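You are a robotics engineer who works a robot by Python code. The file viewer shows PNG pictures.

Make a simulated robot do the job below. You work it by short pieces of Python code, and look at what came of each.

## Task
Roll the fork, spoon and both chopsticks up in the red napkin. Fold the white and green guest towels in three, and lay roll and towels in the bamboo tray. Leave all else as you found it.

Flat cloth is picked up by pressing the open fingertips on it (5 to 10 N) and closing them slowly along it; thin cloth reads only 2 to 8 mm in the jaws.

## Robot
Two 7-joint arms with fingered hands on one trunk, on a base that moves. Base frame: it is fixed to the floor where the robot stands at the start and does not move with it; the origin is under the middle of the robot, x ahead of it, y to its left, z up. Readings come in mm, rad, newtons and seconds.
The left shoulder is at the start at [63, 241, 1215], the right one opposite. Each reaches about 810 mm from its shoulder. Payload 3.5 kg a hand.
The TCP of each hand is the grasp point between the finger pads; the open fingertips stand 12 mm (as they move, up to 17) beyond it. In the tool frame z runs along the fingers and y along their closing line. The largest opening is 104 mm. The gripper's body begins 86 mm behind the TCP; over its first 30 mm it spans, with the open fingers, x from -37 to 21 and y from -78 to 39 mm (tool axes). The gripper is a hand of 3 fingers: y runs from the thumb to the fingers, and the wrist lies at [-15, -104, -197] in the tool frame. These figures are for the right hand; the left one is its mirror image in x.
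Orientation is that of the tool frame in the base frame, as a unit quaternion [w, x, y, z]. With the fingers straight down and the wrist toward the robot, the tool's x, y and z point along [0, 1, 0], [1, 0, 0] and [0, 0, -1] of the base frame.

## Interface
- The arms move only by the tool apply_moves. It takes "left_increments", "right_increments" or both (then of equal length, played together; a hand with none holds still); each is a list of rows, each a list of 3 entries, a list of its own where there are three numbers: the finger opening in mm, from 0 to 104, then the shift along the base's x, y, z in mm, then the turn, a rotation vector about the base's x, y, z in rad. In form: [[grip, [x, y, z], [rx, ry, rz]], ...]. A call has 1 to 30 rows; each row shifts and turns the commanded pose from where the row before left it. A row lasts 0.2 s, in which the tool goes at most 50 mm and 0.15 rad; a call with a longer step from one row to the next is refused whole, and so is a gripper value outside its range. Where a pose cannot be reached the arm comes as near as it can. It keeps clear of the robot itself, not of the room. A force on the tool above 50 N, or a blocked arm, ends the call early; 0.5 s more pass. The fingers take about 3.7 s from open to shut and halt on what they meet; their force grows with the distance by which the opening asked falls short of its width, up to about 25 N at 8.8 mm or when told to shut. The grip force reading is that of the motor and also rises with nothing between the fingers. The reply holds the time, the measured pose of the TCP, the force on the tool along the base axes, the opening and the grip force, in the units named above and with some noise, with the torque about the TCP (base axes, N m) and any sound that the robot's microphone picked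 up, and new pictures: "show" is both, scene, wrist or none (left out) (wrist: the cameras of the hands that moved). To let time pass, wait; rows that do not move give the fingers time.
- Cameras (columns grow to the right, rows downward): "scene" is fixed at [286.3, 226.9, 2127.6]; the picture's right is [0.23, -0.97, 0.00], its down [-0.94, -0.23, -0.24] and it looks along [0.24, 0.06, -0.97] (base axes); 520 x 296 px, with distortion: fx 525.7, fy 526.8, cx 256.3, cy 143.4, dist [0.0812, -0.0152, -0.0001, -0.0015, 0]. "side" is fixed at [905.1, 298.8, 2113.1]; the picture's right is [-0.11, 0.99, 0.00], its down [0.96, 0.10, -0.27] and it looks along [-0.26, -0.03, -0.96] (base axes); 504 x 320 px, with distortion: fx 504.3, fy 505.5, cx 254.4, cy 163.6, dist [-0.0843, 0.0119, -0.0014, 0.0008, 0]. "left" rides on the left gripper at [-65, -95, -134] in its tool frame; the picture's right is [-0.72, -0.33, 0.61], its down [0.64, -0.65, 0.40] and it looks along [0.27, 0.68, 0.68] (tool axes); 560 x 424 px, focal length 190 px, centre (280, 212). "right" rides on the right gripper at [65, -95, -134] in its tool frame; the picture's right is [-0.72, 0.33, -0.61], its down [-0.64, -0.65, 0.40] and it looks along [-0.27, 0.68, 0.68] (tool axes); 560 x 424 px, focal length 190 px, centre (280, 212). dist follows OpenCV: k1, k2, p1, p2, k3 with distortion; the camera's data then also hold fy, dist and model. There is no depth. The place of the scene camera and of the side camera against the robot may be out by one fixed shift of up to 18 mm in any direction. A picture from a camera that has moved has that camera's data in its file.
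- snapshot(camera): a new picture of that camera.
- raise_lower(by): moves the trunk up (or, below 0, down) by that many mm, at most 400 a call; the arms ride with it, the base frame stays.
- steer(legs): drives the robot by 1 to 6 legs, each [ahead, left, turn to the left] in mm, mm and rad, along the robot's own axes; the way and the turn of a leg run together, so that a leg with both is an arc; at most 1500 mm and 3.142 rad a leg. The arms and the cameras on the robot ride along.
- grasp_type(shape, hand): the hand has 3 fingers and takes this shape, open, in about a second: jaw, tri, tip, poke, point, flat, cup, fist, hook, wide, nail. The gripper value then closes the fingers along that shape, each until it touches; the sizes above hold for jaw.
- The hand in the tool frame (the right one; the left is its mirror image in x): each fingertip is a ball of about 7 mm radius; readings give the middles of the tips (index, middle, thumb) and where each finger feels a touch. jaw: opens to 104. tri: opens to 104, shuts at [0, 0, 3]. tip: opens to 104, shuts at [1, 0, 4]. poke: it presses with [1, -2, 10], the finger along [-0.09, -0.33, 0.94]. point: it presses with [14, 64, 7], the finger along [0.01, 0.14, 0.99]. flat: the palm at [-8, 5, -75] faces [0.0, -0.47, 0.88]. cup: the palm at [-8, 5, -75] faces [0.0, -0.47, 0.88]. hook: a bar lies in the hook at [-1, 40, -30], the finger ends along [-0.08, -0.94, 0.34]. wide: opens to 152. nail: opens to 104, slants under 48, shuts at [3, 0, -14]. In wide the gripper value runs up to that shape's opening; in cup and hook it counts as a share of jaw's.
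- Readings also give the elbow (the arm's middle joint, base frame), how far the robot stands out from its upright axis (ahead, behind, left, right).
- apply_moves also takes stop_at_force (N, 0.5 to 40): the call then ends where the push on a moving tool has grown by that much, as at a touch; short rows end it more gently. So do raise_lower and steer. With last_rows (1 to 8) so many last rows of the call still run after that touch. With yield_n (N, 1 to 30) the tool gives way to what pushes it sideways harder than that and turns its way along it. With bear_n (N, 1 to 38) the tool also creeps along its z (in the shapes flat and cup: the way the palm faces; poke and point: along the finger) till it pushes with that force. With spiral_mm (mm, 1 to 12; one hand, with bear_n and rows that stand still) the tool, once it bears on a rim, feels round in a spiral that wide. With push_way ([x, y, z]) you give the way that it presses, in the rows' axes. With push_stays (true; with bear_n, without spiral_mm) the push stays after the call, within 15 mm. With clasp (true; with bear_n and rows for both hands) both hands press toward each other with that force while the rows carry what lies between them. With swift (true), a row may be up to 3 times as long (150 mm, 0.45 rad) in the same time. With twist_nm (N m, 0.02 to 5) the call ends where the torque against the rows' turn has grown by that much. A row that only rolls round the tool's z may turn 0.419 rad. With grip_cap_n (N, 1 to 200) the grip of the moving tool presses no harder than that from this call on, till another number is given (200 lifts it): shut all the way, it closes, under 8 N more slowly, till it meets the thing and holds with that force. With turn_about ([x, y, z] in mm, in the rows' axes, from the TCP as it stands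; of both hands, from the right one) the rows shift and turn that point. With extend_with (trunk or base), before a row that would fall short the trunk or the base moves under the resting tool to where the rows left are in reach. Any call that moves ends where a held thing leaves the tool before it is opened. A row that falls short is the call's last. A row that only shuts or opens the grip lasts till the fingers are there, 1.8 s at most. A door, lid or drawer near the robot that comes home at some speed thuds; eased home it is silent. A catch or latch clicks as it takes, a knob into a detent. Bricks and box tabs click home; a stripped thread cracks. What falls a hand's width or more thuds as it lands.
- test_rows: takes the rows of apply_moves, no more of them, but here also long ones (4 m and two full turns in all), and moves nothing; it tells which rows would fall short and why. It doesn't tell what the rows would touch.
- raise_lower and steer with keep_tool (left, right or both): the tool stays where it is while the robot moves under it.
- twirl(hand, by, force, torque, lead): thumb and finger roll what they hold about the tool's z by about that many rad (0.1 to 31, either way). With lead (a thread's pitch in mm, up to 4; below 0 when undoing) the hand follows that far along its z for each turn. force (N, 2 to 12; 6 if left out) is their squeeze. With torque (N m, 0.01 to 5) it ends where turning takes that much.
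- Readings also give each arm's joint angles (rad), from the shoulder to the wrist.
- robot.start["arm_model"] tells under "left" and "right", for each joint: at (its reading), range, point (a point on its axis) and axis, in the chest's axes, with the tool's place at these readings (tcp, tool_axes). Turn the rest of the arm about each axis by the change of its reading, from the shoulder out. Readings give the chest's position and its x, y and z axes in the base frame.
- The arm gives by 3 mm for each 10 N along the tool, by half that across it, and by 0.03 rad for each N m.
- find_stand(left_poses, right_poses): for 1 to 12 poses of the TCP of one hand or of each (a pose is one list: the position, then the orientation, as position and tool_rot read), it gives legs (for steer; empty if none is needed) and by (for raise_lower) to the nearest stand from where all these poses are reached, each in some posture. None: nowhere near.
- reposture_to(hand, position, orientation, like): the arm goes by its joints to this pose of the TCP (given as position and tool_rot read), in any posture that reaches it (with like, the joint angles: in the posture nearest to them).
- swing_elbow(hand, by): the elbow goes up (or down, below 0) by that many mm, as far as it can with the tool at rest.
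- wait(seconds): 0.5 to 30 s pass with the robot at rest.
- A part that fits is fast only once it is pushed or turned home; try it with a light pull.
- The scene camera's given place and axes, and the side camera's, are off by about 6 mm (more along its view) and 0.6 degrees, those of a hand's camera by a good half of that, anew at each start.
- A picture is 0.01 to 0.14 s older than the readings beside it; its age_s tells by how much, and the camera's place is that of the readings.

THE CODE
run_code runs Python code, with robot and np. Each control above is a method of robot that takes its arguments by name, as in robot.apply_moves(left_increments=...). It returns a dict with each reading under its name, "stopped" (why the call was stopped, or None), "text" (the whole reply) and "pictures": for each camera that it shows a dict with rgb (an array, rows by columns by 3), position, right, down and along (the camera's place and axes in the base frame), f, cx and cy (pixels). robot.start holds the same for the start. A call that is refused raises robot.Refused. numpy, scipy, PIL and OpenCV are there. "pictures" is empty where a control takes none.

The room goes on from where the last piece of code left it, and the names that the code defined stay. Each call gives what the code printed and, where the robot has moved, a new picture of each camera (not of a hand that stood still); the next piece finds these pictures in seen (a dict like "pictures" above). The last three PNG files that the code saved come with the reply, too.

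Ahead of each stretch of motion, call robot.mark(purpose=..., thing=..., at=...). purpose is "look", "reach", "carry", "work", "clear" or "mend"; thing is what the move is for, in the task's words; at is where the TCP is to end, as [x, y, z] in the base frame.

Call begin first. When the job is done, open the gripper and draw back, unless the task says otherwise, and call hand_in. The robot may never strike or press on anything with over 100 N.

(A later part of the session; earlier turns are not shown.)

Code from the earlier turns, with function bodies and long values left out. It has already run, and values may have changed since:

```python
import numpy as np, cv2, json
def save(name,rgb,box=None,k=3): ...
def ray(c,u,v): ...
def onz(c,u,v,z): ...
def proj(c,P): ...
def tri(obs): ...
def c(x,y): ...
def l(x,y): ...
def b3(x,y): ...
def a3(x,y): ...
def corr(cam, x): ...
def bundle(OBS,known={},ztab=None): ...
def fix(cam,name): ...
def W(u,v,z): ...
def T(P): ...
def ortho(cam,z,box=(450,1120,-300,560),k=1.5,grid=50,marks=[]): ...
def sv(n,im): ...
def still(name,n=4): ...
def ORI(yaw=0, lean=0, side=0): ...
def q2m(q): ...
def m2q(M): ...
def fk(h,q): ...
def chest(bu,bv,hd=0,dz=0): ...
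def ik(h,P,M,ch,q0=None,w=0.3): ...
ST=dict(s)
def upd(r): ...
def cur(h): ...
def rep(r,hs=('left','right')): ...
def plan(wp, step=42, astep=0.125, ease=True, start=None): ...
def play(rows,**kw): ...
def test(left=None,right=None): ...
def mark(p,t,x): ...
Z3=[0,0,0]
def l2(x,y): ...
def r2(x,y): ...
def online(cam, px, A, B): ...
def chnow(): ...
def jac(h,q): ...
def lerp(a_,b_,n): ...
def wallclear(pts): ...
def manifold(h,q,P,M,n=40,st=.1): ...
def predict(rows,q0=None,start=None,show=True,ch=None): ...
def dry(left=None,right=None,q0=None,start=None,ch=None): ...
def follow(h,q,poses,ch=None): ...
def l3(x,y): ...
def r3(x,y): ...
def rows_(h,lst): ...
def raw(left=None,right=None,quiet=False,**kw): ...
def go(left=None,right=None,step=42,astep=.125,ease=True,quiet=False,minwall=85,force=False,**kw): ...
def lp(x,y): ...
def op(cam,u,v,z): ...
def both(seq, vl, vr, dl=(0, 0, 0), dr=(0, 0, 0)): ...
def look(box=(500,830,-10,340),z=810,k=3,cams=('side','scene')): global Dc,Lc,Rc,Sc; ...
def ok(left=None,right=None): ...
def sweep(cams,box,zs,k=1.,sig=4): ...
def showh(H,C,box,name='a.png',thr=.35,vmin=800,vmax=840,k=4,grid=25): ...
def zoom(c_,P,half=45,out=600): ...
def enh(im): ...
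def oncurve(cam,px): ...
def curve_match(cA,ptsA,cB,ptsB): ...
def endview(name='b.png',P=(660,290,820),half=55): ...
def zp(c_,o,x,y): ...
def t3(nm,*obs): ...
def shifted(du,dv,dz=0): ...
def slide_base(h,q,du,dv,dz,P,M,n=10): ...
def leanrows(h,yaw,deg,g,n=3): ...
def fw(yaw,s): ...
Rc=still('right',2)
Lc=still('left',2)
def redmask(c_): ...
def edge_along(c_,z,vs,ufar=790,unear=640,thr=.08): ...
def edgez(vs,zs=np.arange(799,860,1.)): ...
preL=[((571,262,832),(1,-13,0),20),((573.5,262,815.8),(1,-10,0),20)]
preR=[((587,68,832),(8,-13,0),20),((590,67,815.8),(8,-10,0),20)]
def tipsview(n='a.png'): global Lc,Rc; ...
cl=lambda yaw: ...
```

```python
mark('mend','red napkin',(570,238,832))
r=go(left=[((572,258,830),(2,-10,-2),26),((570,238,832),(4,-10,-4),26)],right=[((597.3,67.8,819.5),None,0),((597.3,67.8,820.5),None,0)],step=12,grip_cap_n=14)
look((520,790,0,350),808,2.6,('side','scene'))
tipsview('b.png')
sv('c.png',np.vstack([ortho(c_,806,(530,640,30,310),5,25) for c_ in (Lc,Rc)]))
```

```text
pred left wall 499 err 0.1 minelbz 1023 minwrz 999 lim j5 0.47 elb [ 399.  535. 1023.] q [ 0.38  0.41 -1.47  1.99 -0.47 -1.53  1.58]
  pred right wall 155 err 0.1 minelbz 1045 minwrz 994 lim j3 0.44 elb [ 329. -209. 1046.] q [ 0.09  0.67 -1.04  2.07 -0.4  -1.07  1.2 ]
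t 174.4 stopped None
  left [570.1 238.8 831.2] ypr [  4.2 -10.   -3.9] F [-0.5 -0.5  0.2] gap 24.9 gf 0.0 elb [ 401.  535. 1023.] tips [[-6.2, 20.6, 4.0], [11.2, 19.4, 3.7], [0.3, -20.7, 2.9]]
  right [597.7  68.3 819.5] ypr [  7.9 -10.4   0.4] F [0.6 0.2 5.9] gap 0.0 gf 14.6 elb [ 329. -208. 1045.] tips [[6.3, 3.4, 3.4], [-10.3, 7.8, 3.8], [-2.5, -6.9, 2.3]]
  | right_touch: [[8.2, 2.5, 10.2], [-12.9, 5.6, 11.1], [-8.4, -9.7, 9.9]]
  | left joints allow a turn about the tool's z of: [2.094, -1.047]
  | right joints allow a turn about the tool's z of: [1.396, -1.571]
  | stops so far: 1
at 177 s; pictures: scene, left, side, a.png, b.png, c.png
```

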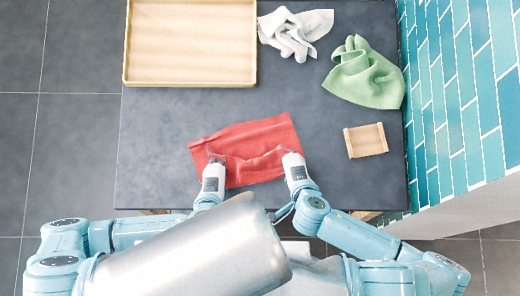

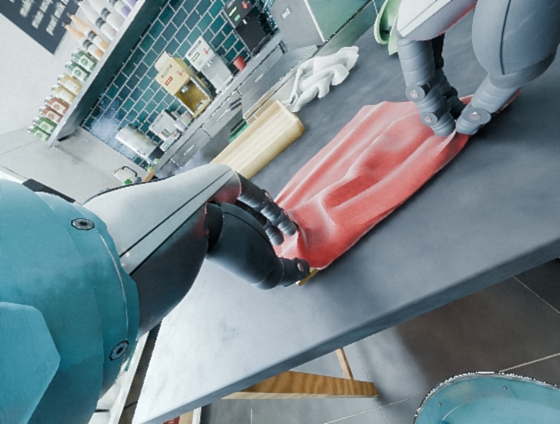

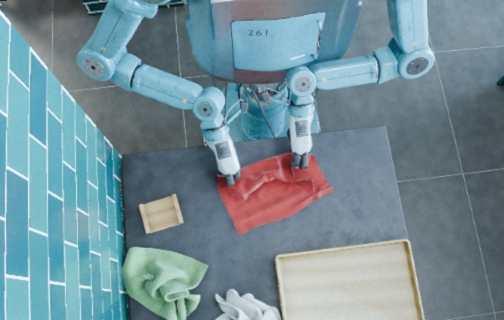

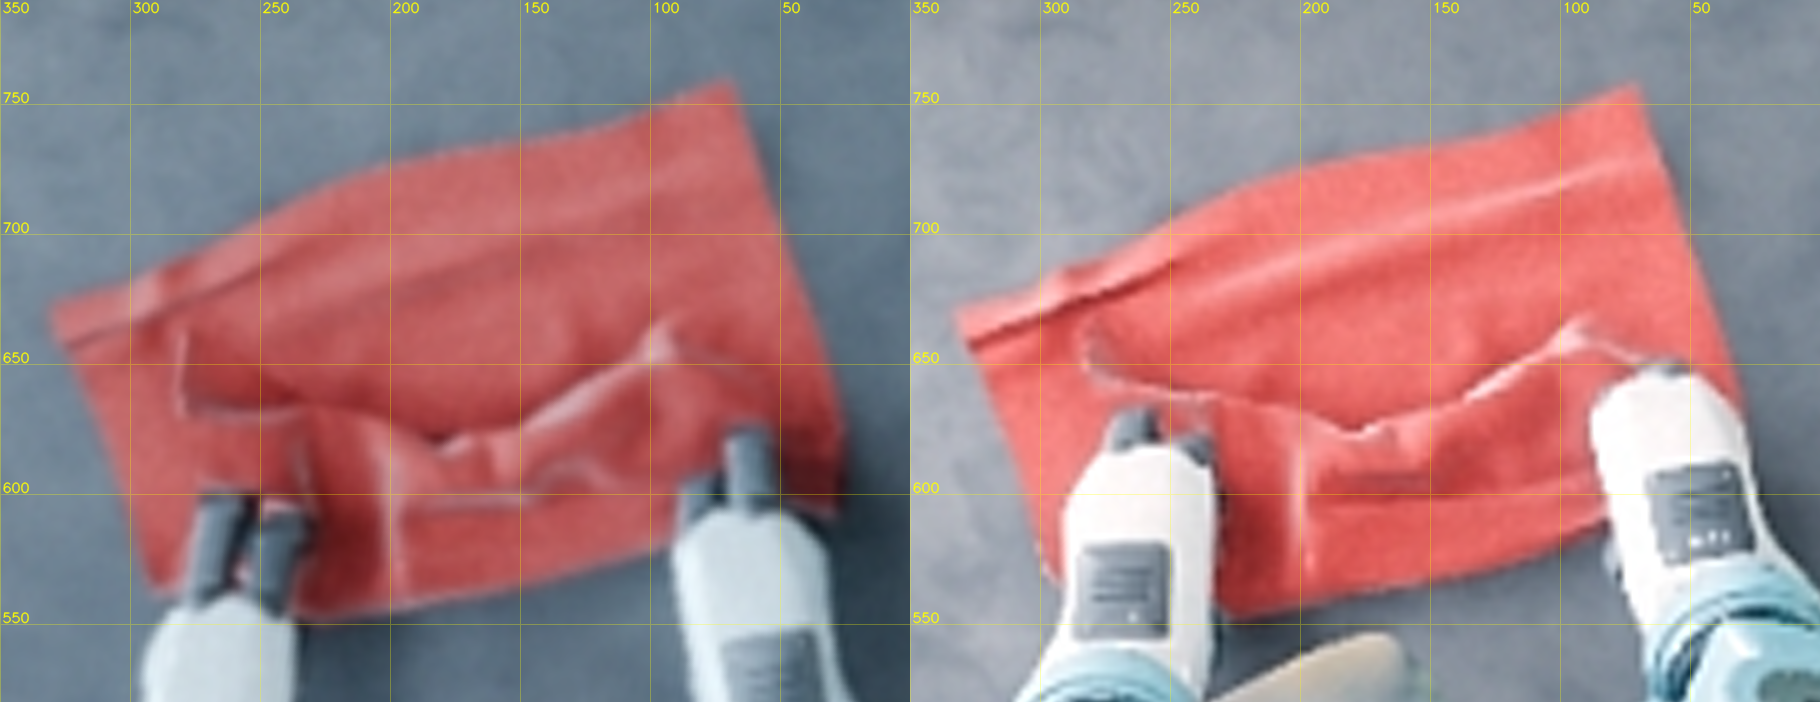

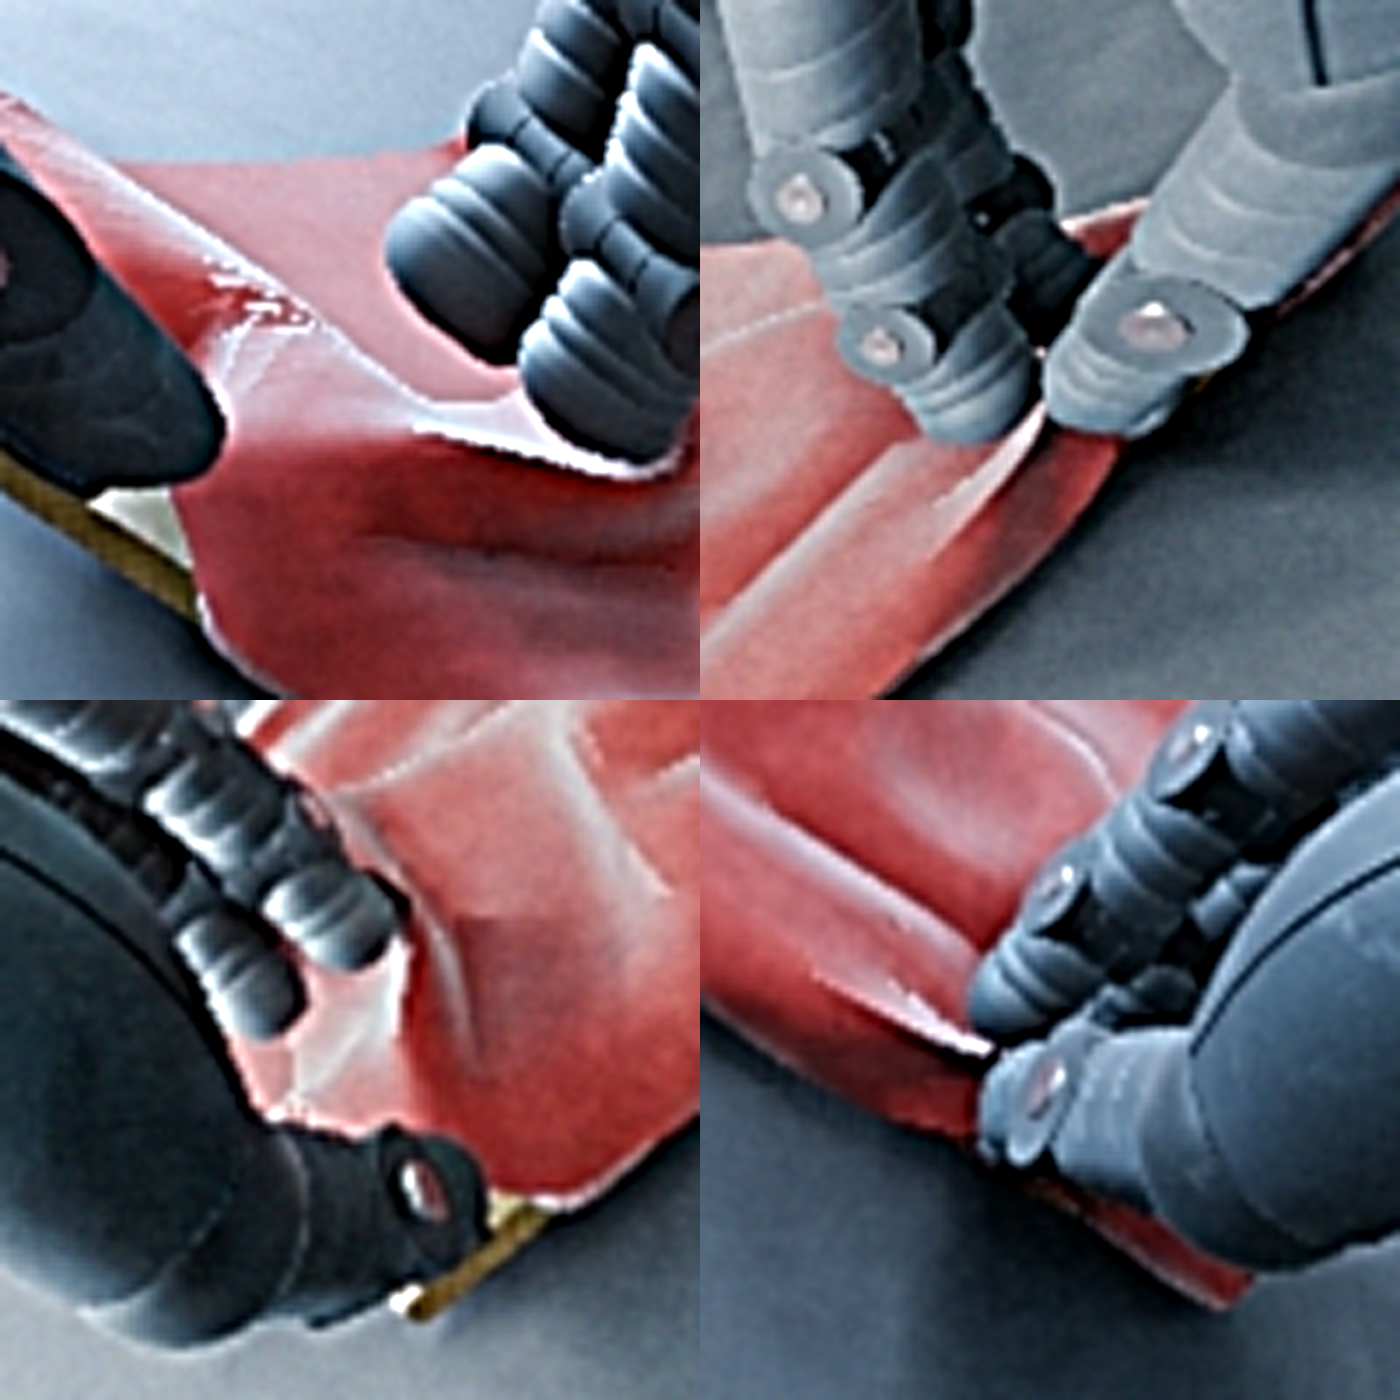

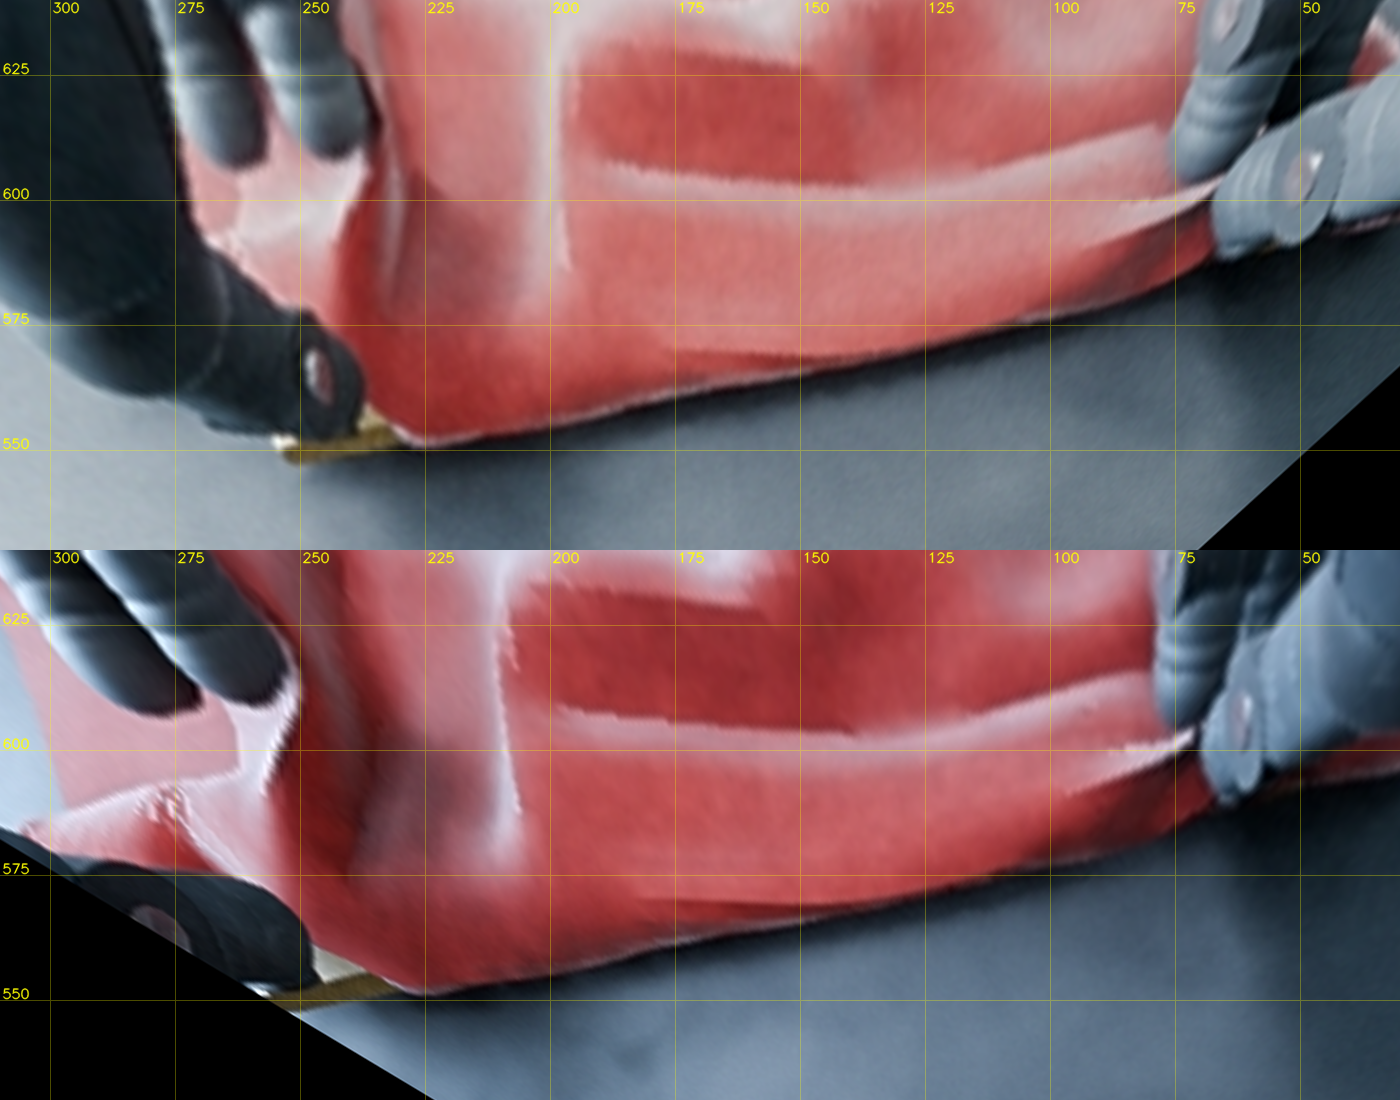

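```python
mark('mend','chopstick',(596,68,845))
r=go(left=[((570,240,838),None,26),((570,244,846),None,26),((570,250,852),None,26)],right=[((597.7,68.3,822),None,22),((597,68.3,832),None,22),((596,68,848),None,22)],step=8)
Dc=still('side',1);Sc=still('scene',1);Lc=still('left',1);Rc=still('right',1)
sv('a.png',np.hstack([ortho(c_,808,(520,790,0,350),2.6,50) for c_ in (Dc,Sc)]))
save('b.png',np.hstack([Lc['rgb'][60:400,250:560],Rc['rgb'][60:400,0:310]]),None,3)
sv('c.png',np.vstack([ortho(c_,806,(530,640,10,310),5,25) for c_ in (Lc,Rc)]))
```

```text
pred left wall 499 err 0.1 minelbz 1023 minwrz 1010 lim j5 0.42 elb [ 403.  547. 1028.] q [ 0.39  0.45 -1.46  2.08 -0.45 -1.58  1.55]
  pred right wall 151 err 0.1 minelbz 1045 minwrz 996 lim j3 0.34 elb [ 332. -215. 1050.] q [ 0.11  0.7  -1.02  2.17 -0.36 -1.15  1.16]
t 179.3 stopped None
  left [570.1 249.3 852.5] ypr [  4.2 -10.   -3.9] F [-0.  -1.3  0. ] gap 24.9 gf 0.0 elb [ 406.  546. 1029.] tips [[-6.2, 20.6, 4.0], [11.2, 19.4, 3.7], [0.3, -20.7, 2.9]]
  right [595.6  67.3 845.4] ypr [  7.9 -10.1   0.3] F [-0.3 -0.2  0. ] gap 21.9 gf 0.1 elb [ 332. -214. 1049.] tips [[6.2, 18.1, 4.2], [-11.4, 17.8, 4.0], [0.0, -19.6, 2.5]]
  | left joints allow a turn about the tool's z of: [2.094, 0.0]
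  | right joints allow a turn about the tool's z of: [1.396, -1.571]
  | stops so far: 1
at 179 s; pictures: scene, right, left, side, a.png, b.png, c.png
```

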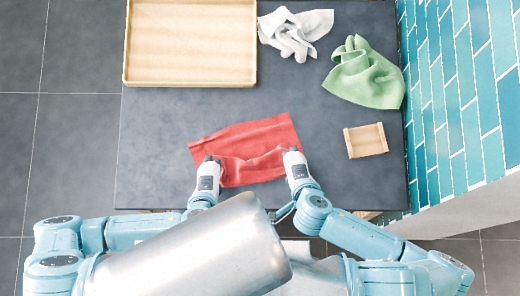

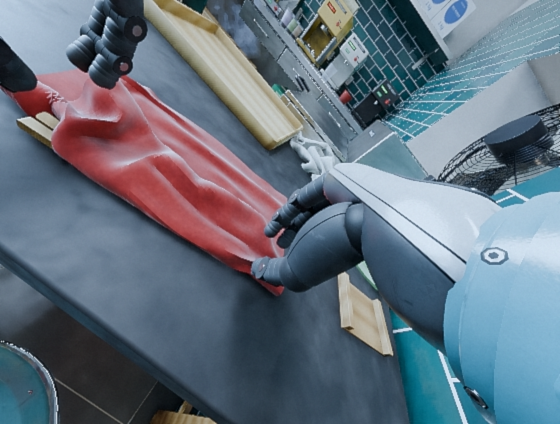

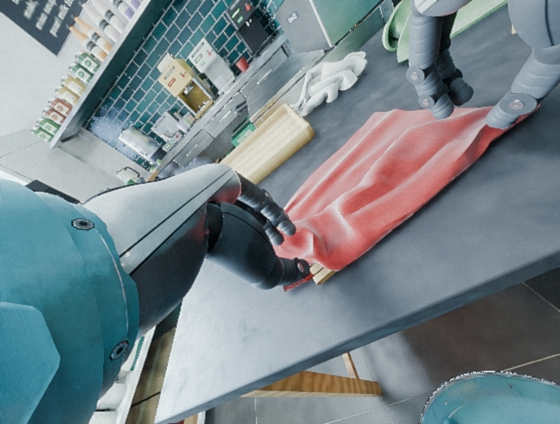

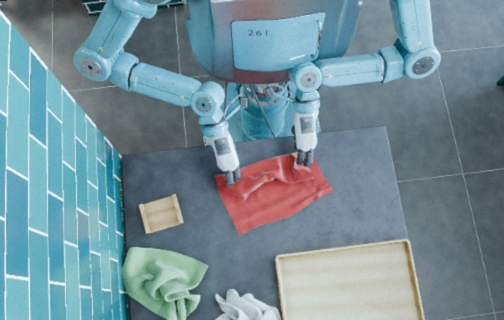

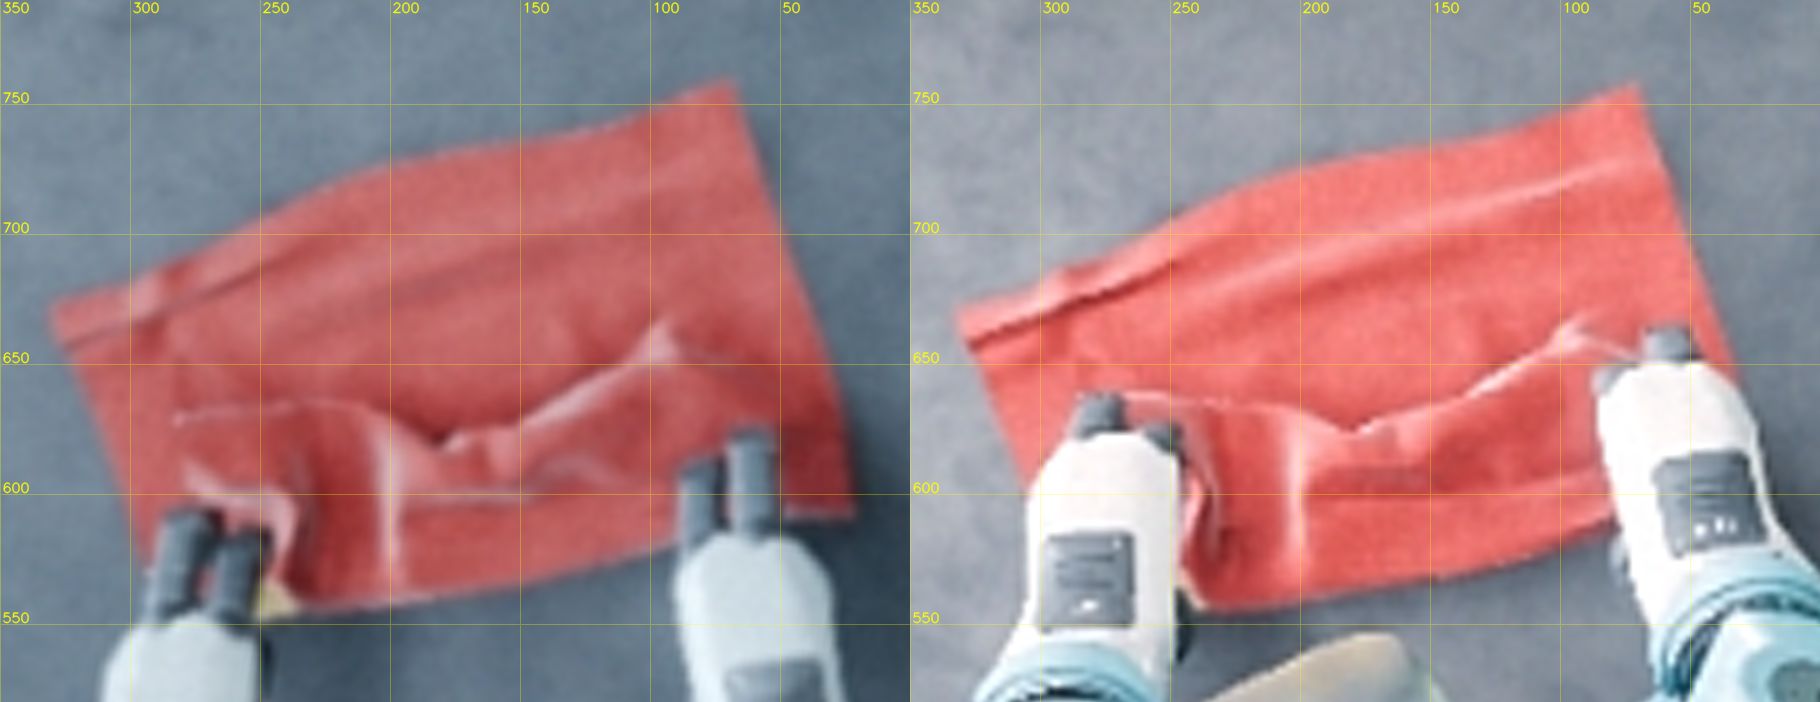

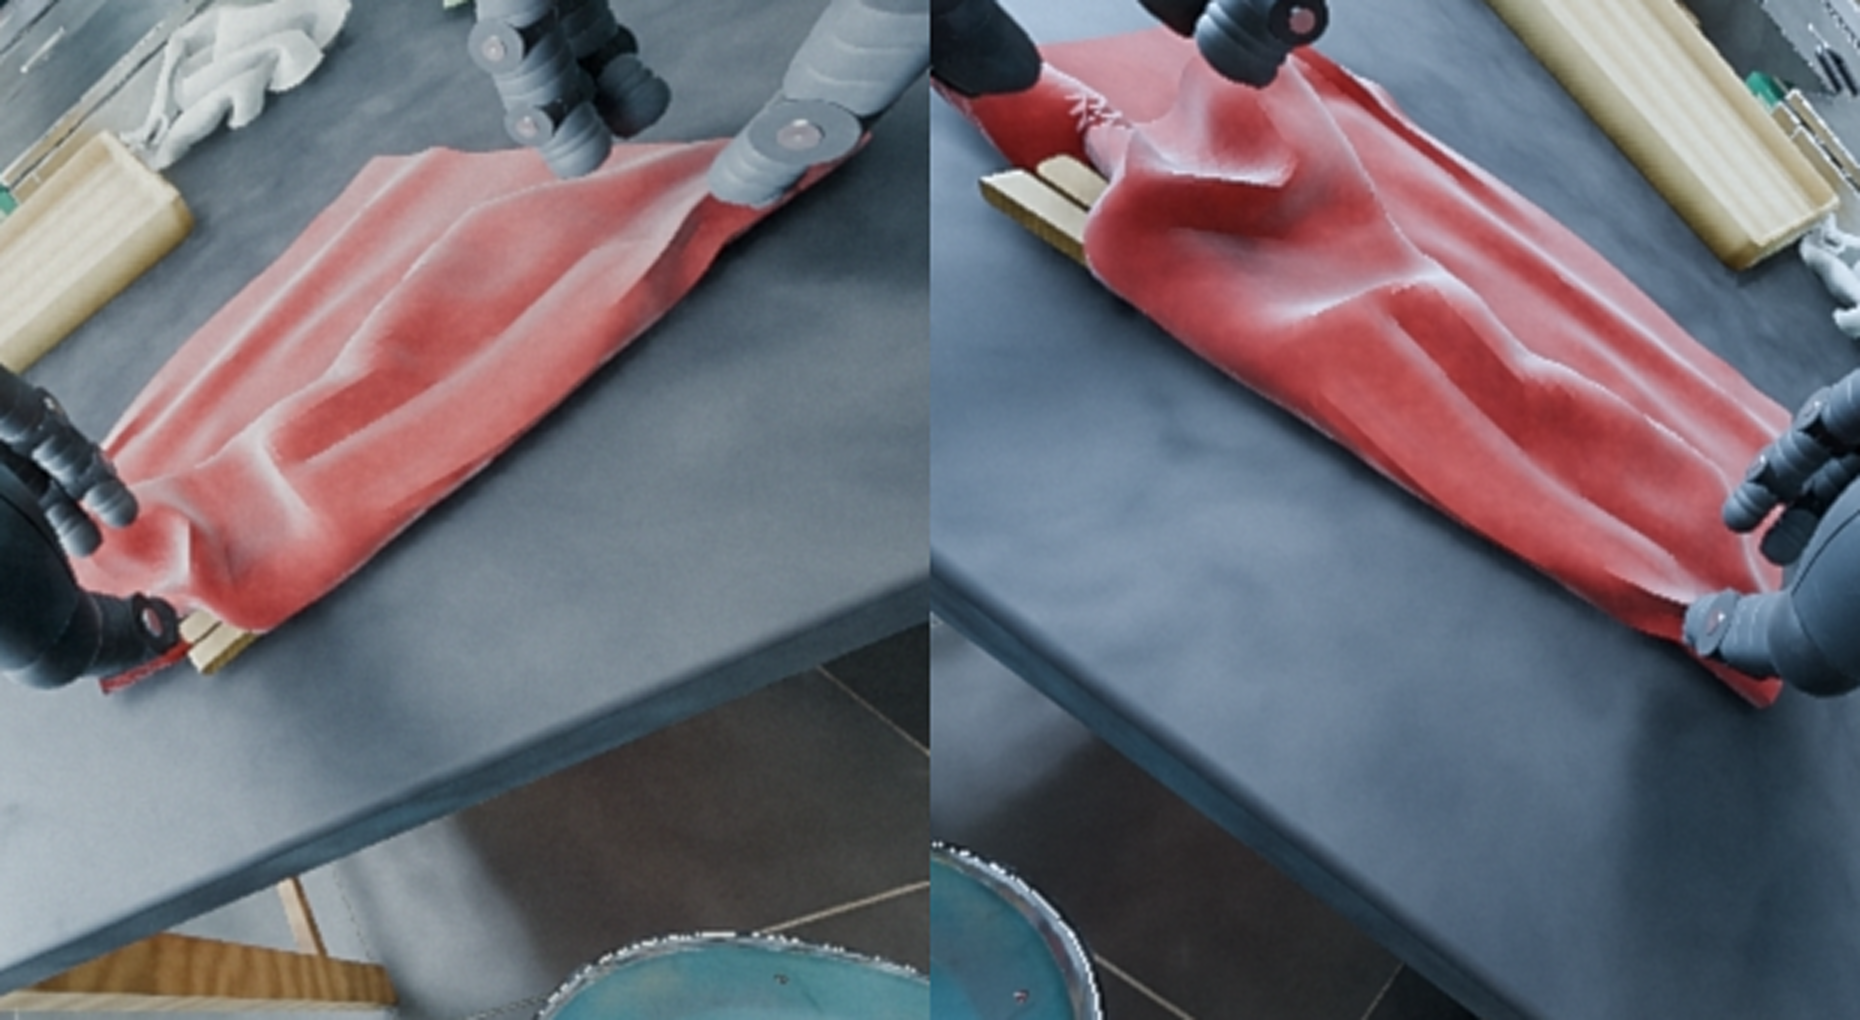

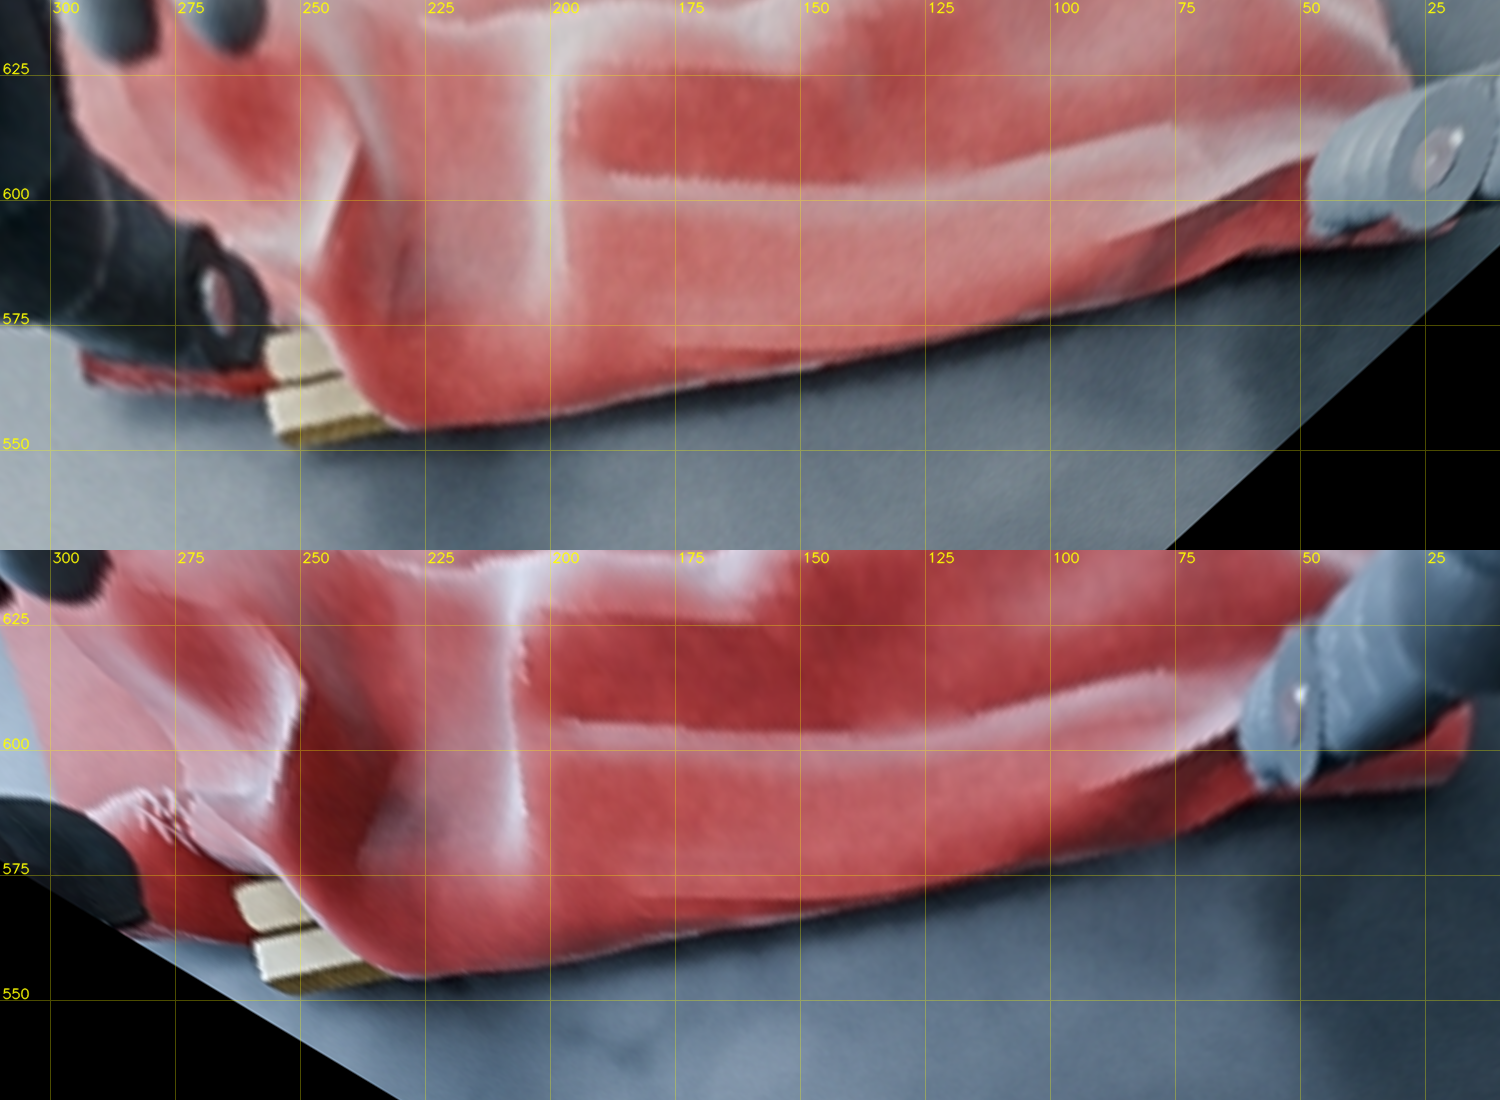

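```python
Lc=still('left',4);Rc=still('right',4)
sv('a.png',np.hstack([enh(zoom(Rc,(580,255,812),60,950)[0]),enh(zoom(Lc,(585,250,812),50,950)[0])]))
sv('b.png',np.hstack([enh(zoom(Dc,(600,250,812),35,900)[0]),enh(zoom(Sc,(600,250,812),35,900)[0])]))
```

```text
at 179 s; pictures: a.png, b.png
```

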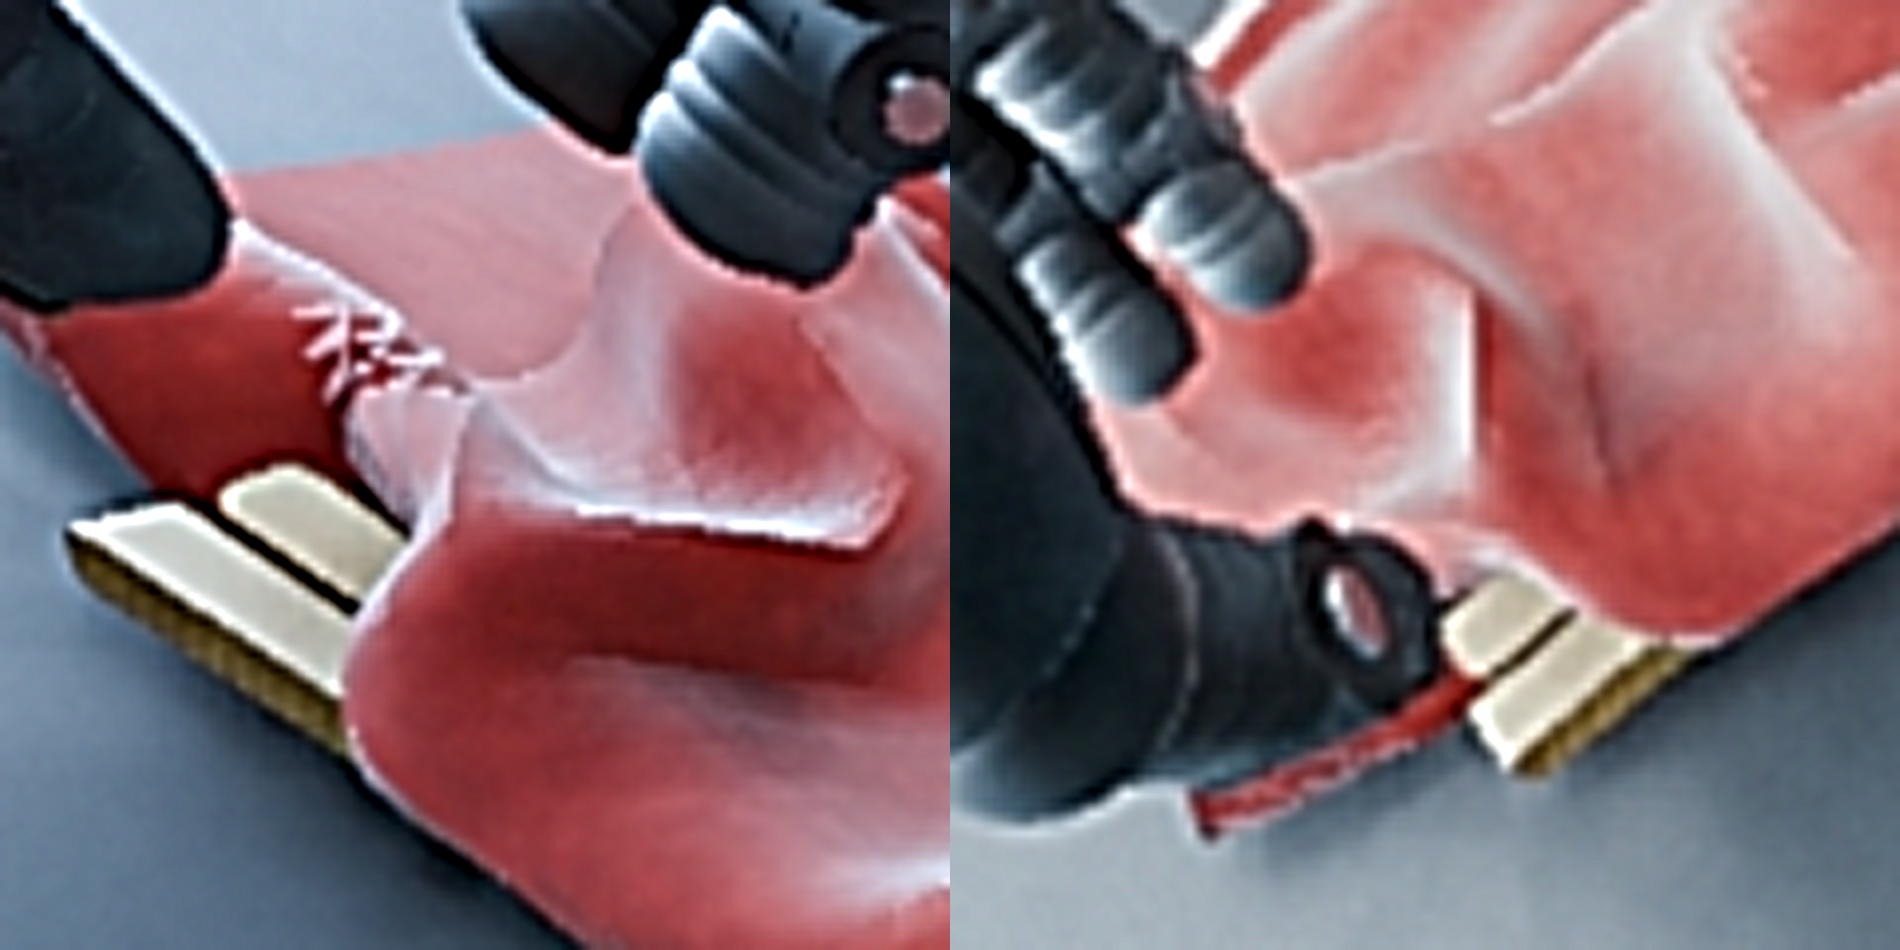

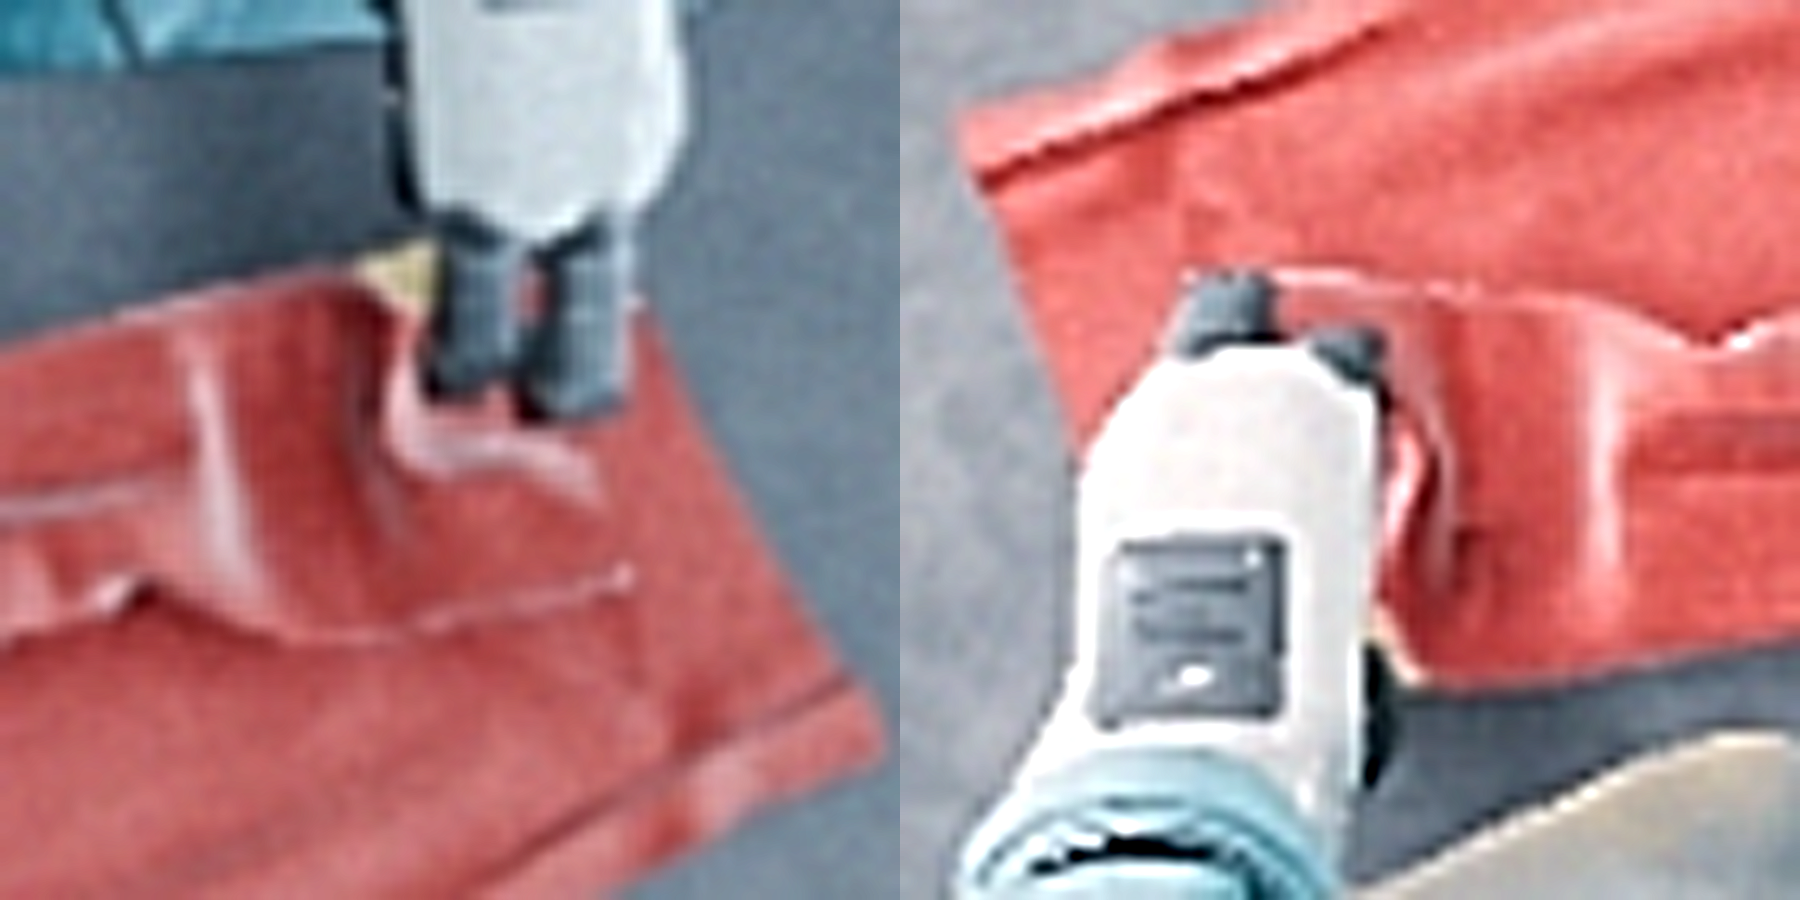

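```python
def tcp_for_thumb(th,ori,g,h='left'):
    return T(W(*th)-ORI(*ori)@np.array([0,-(g/2+8),3.]))
oL=(8,-22,-4)
p0=tcp_for_thumb((558,268,826),oL,66);p1=tcp_for_thumb((558.5,267,810),oL,66);p2=tcp_for_thumb((561,253,810),oL,66)
print(p0,p1,p2)
mark('mend','chopstick',tuple(p2))
r=go(left=[(tuple(p0),oL,66),(tuple(p1),oL,66)],step=10,astep=.09,stop_at_force=4)
r=go(left=[(tuple(p2),oL,66)],step=4,stop_at_force=4)
Lc=still('left',1);Rc=still('right',1)
sv('a.png',np.hstack([enh(zoom(Rc,(580,250,812),60,950)[0]),enh(zoom(Lc,(575,245,812),50,950)[0])]))
```

```text
[594.51 273.34 844.13] [595.01 272.34 828.13] [597.51 258.34 828.13]
  pred left wall 513 err 0.2 minelbz 1026 minwrz 971 lim j5 0.43 elb [ 394.  550. 1026.] q [ 0.37  0.46 -1.53  1.91 -0.71 -1.52  1.74]
t 182.0 stopped None
  left [595.2 272.  828.1] ypr [  8.2 -22.1  -4.1] F [-0.7 -0.7  1.2] gap 67.8 gf 0.0 elb [ 391.  549. 1025.] tips [[-6.1, 40.1, 4.2], [10.9, 40.3, 4.5], [-0.3, -40.6, 2.8]]
  | left_touch: [-, -, [-3.8, -45.4, 12.5]]
  | left joints allow a turn about the tool's z of: [2.269, -1.396]
  | stops so far: 1
  pred left wall 506 err 0.0 minelbz 1021 minwrz 970 lim j5 0.49 elb [ 393.  537. 1021.] q [ 0.36  0.41 -1.51  1.88 -0.72 -1.52  1.71]
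t 183.7 stopped None
  left [598.  258.8 827.9] ypr [  8.2 -22.1  -4.1] F [-0.2 -1.3 -0.3] gap 66.7 gf 0.1 elb [ 396.  536. 1022.] tips [[-6.1, 40.1, 4.2], [10.9, 40.3, 4.5], [-0.3, -40.6, 2.8]]
  | left joints allow a turn about the tool's z of: [2.269, -1.222]
  | stops so far: 1
at 184 s; pictures: scene, left, side, a.png
```

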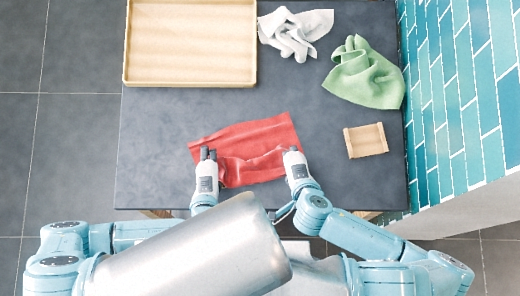

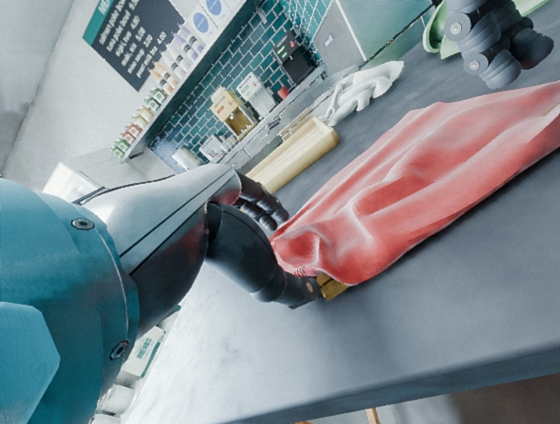

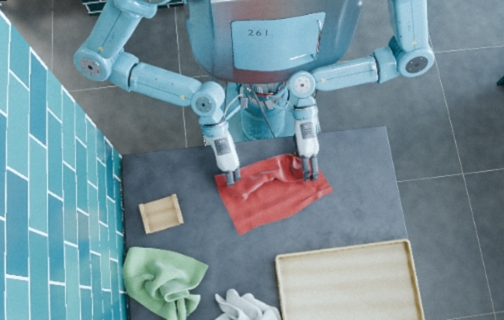

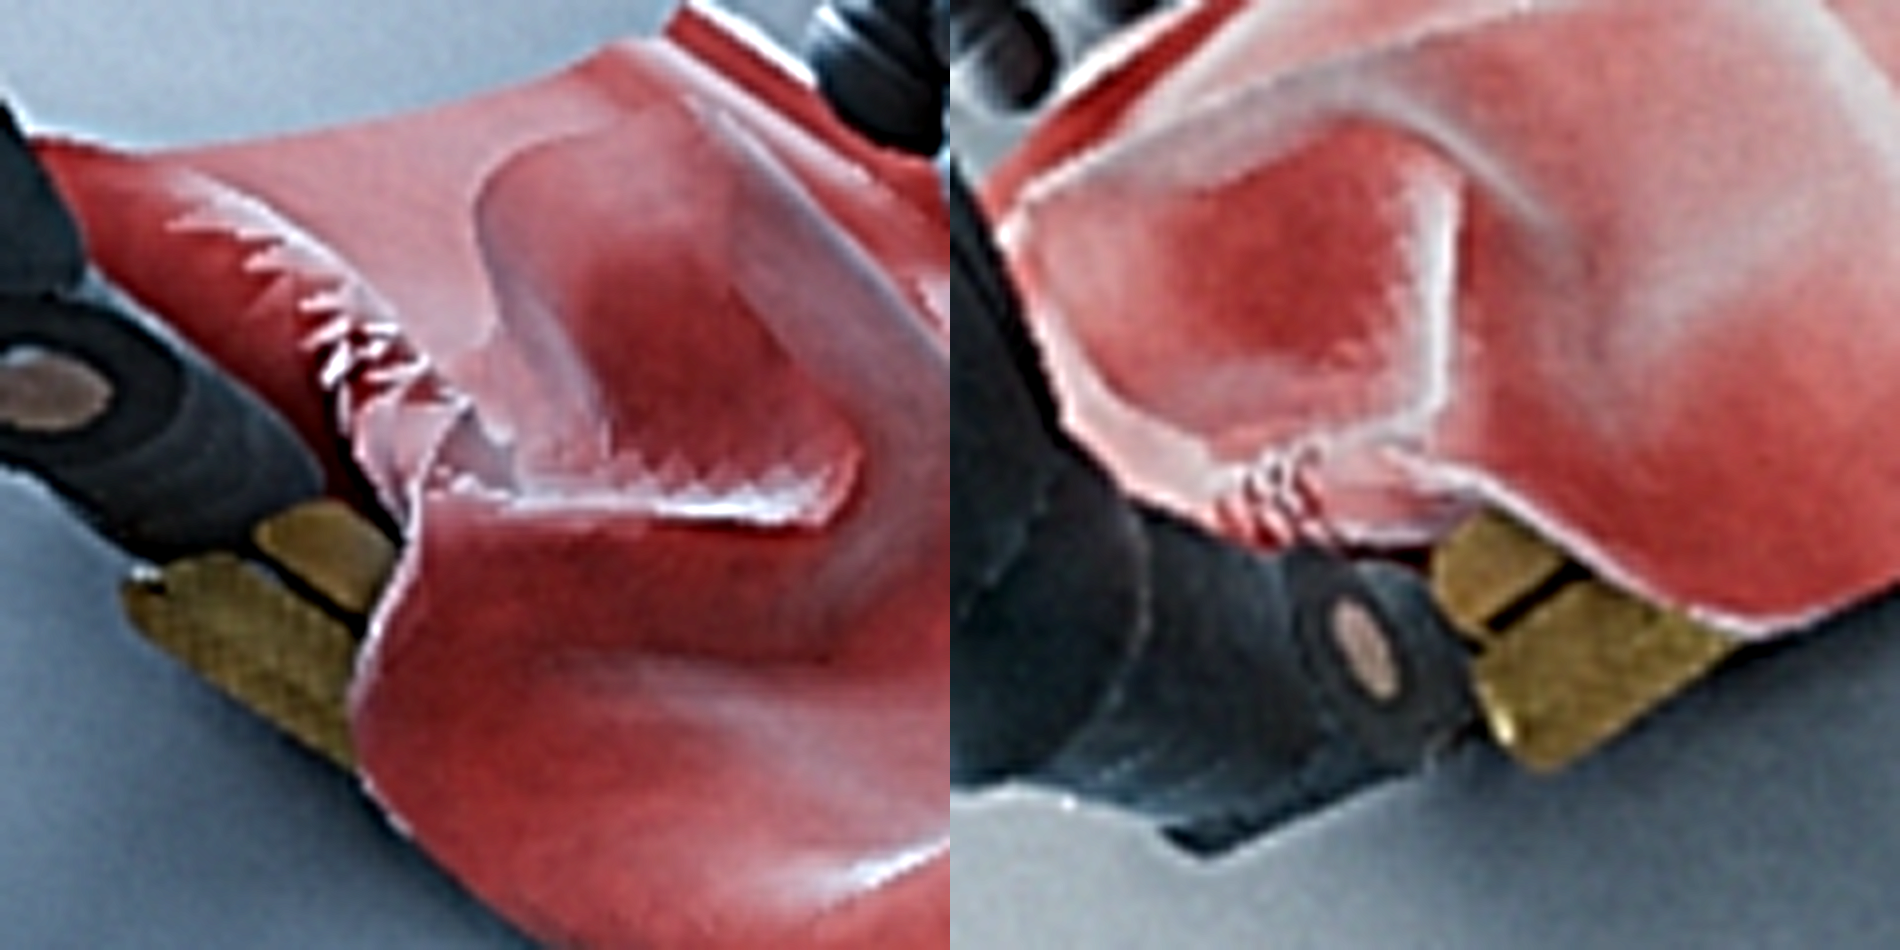

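```python
Lc=still('left',2);Rc=still('right',2)
sv('c.png',np.vstack([ortho(c_,806,(530,640,10,310),5,25) for c_ in (Lc,Rc)]))
```

```text
at 184 s; pictures: c.png
```

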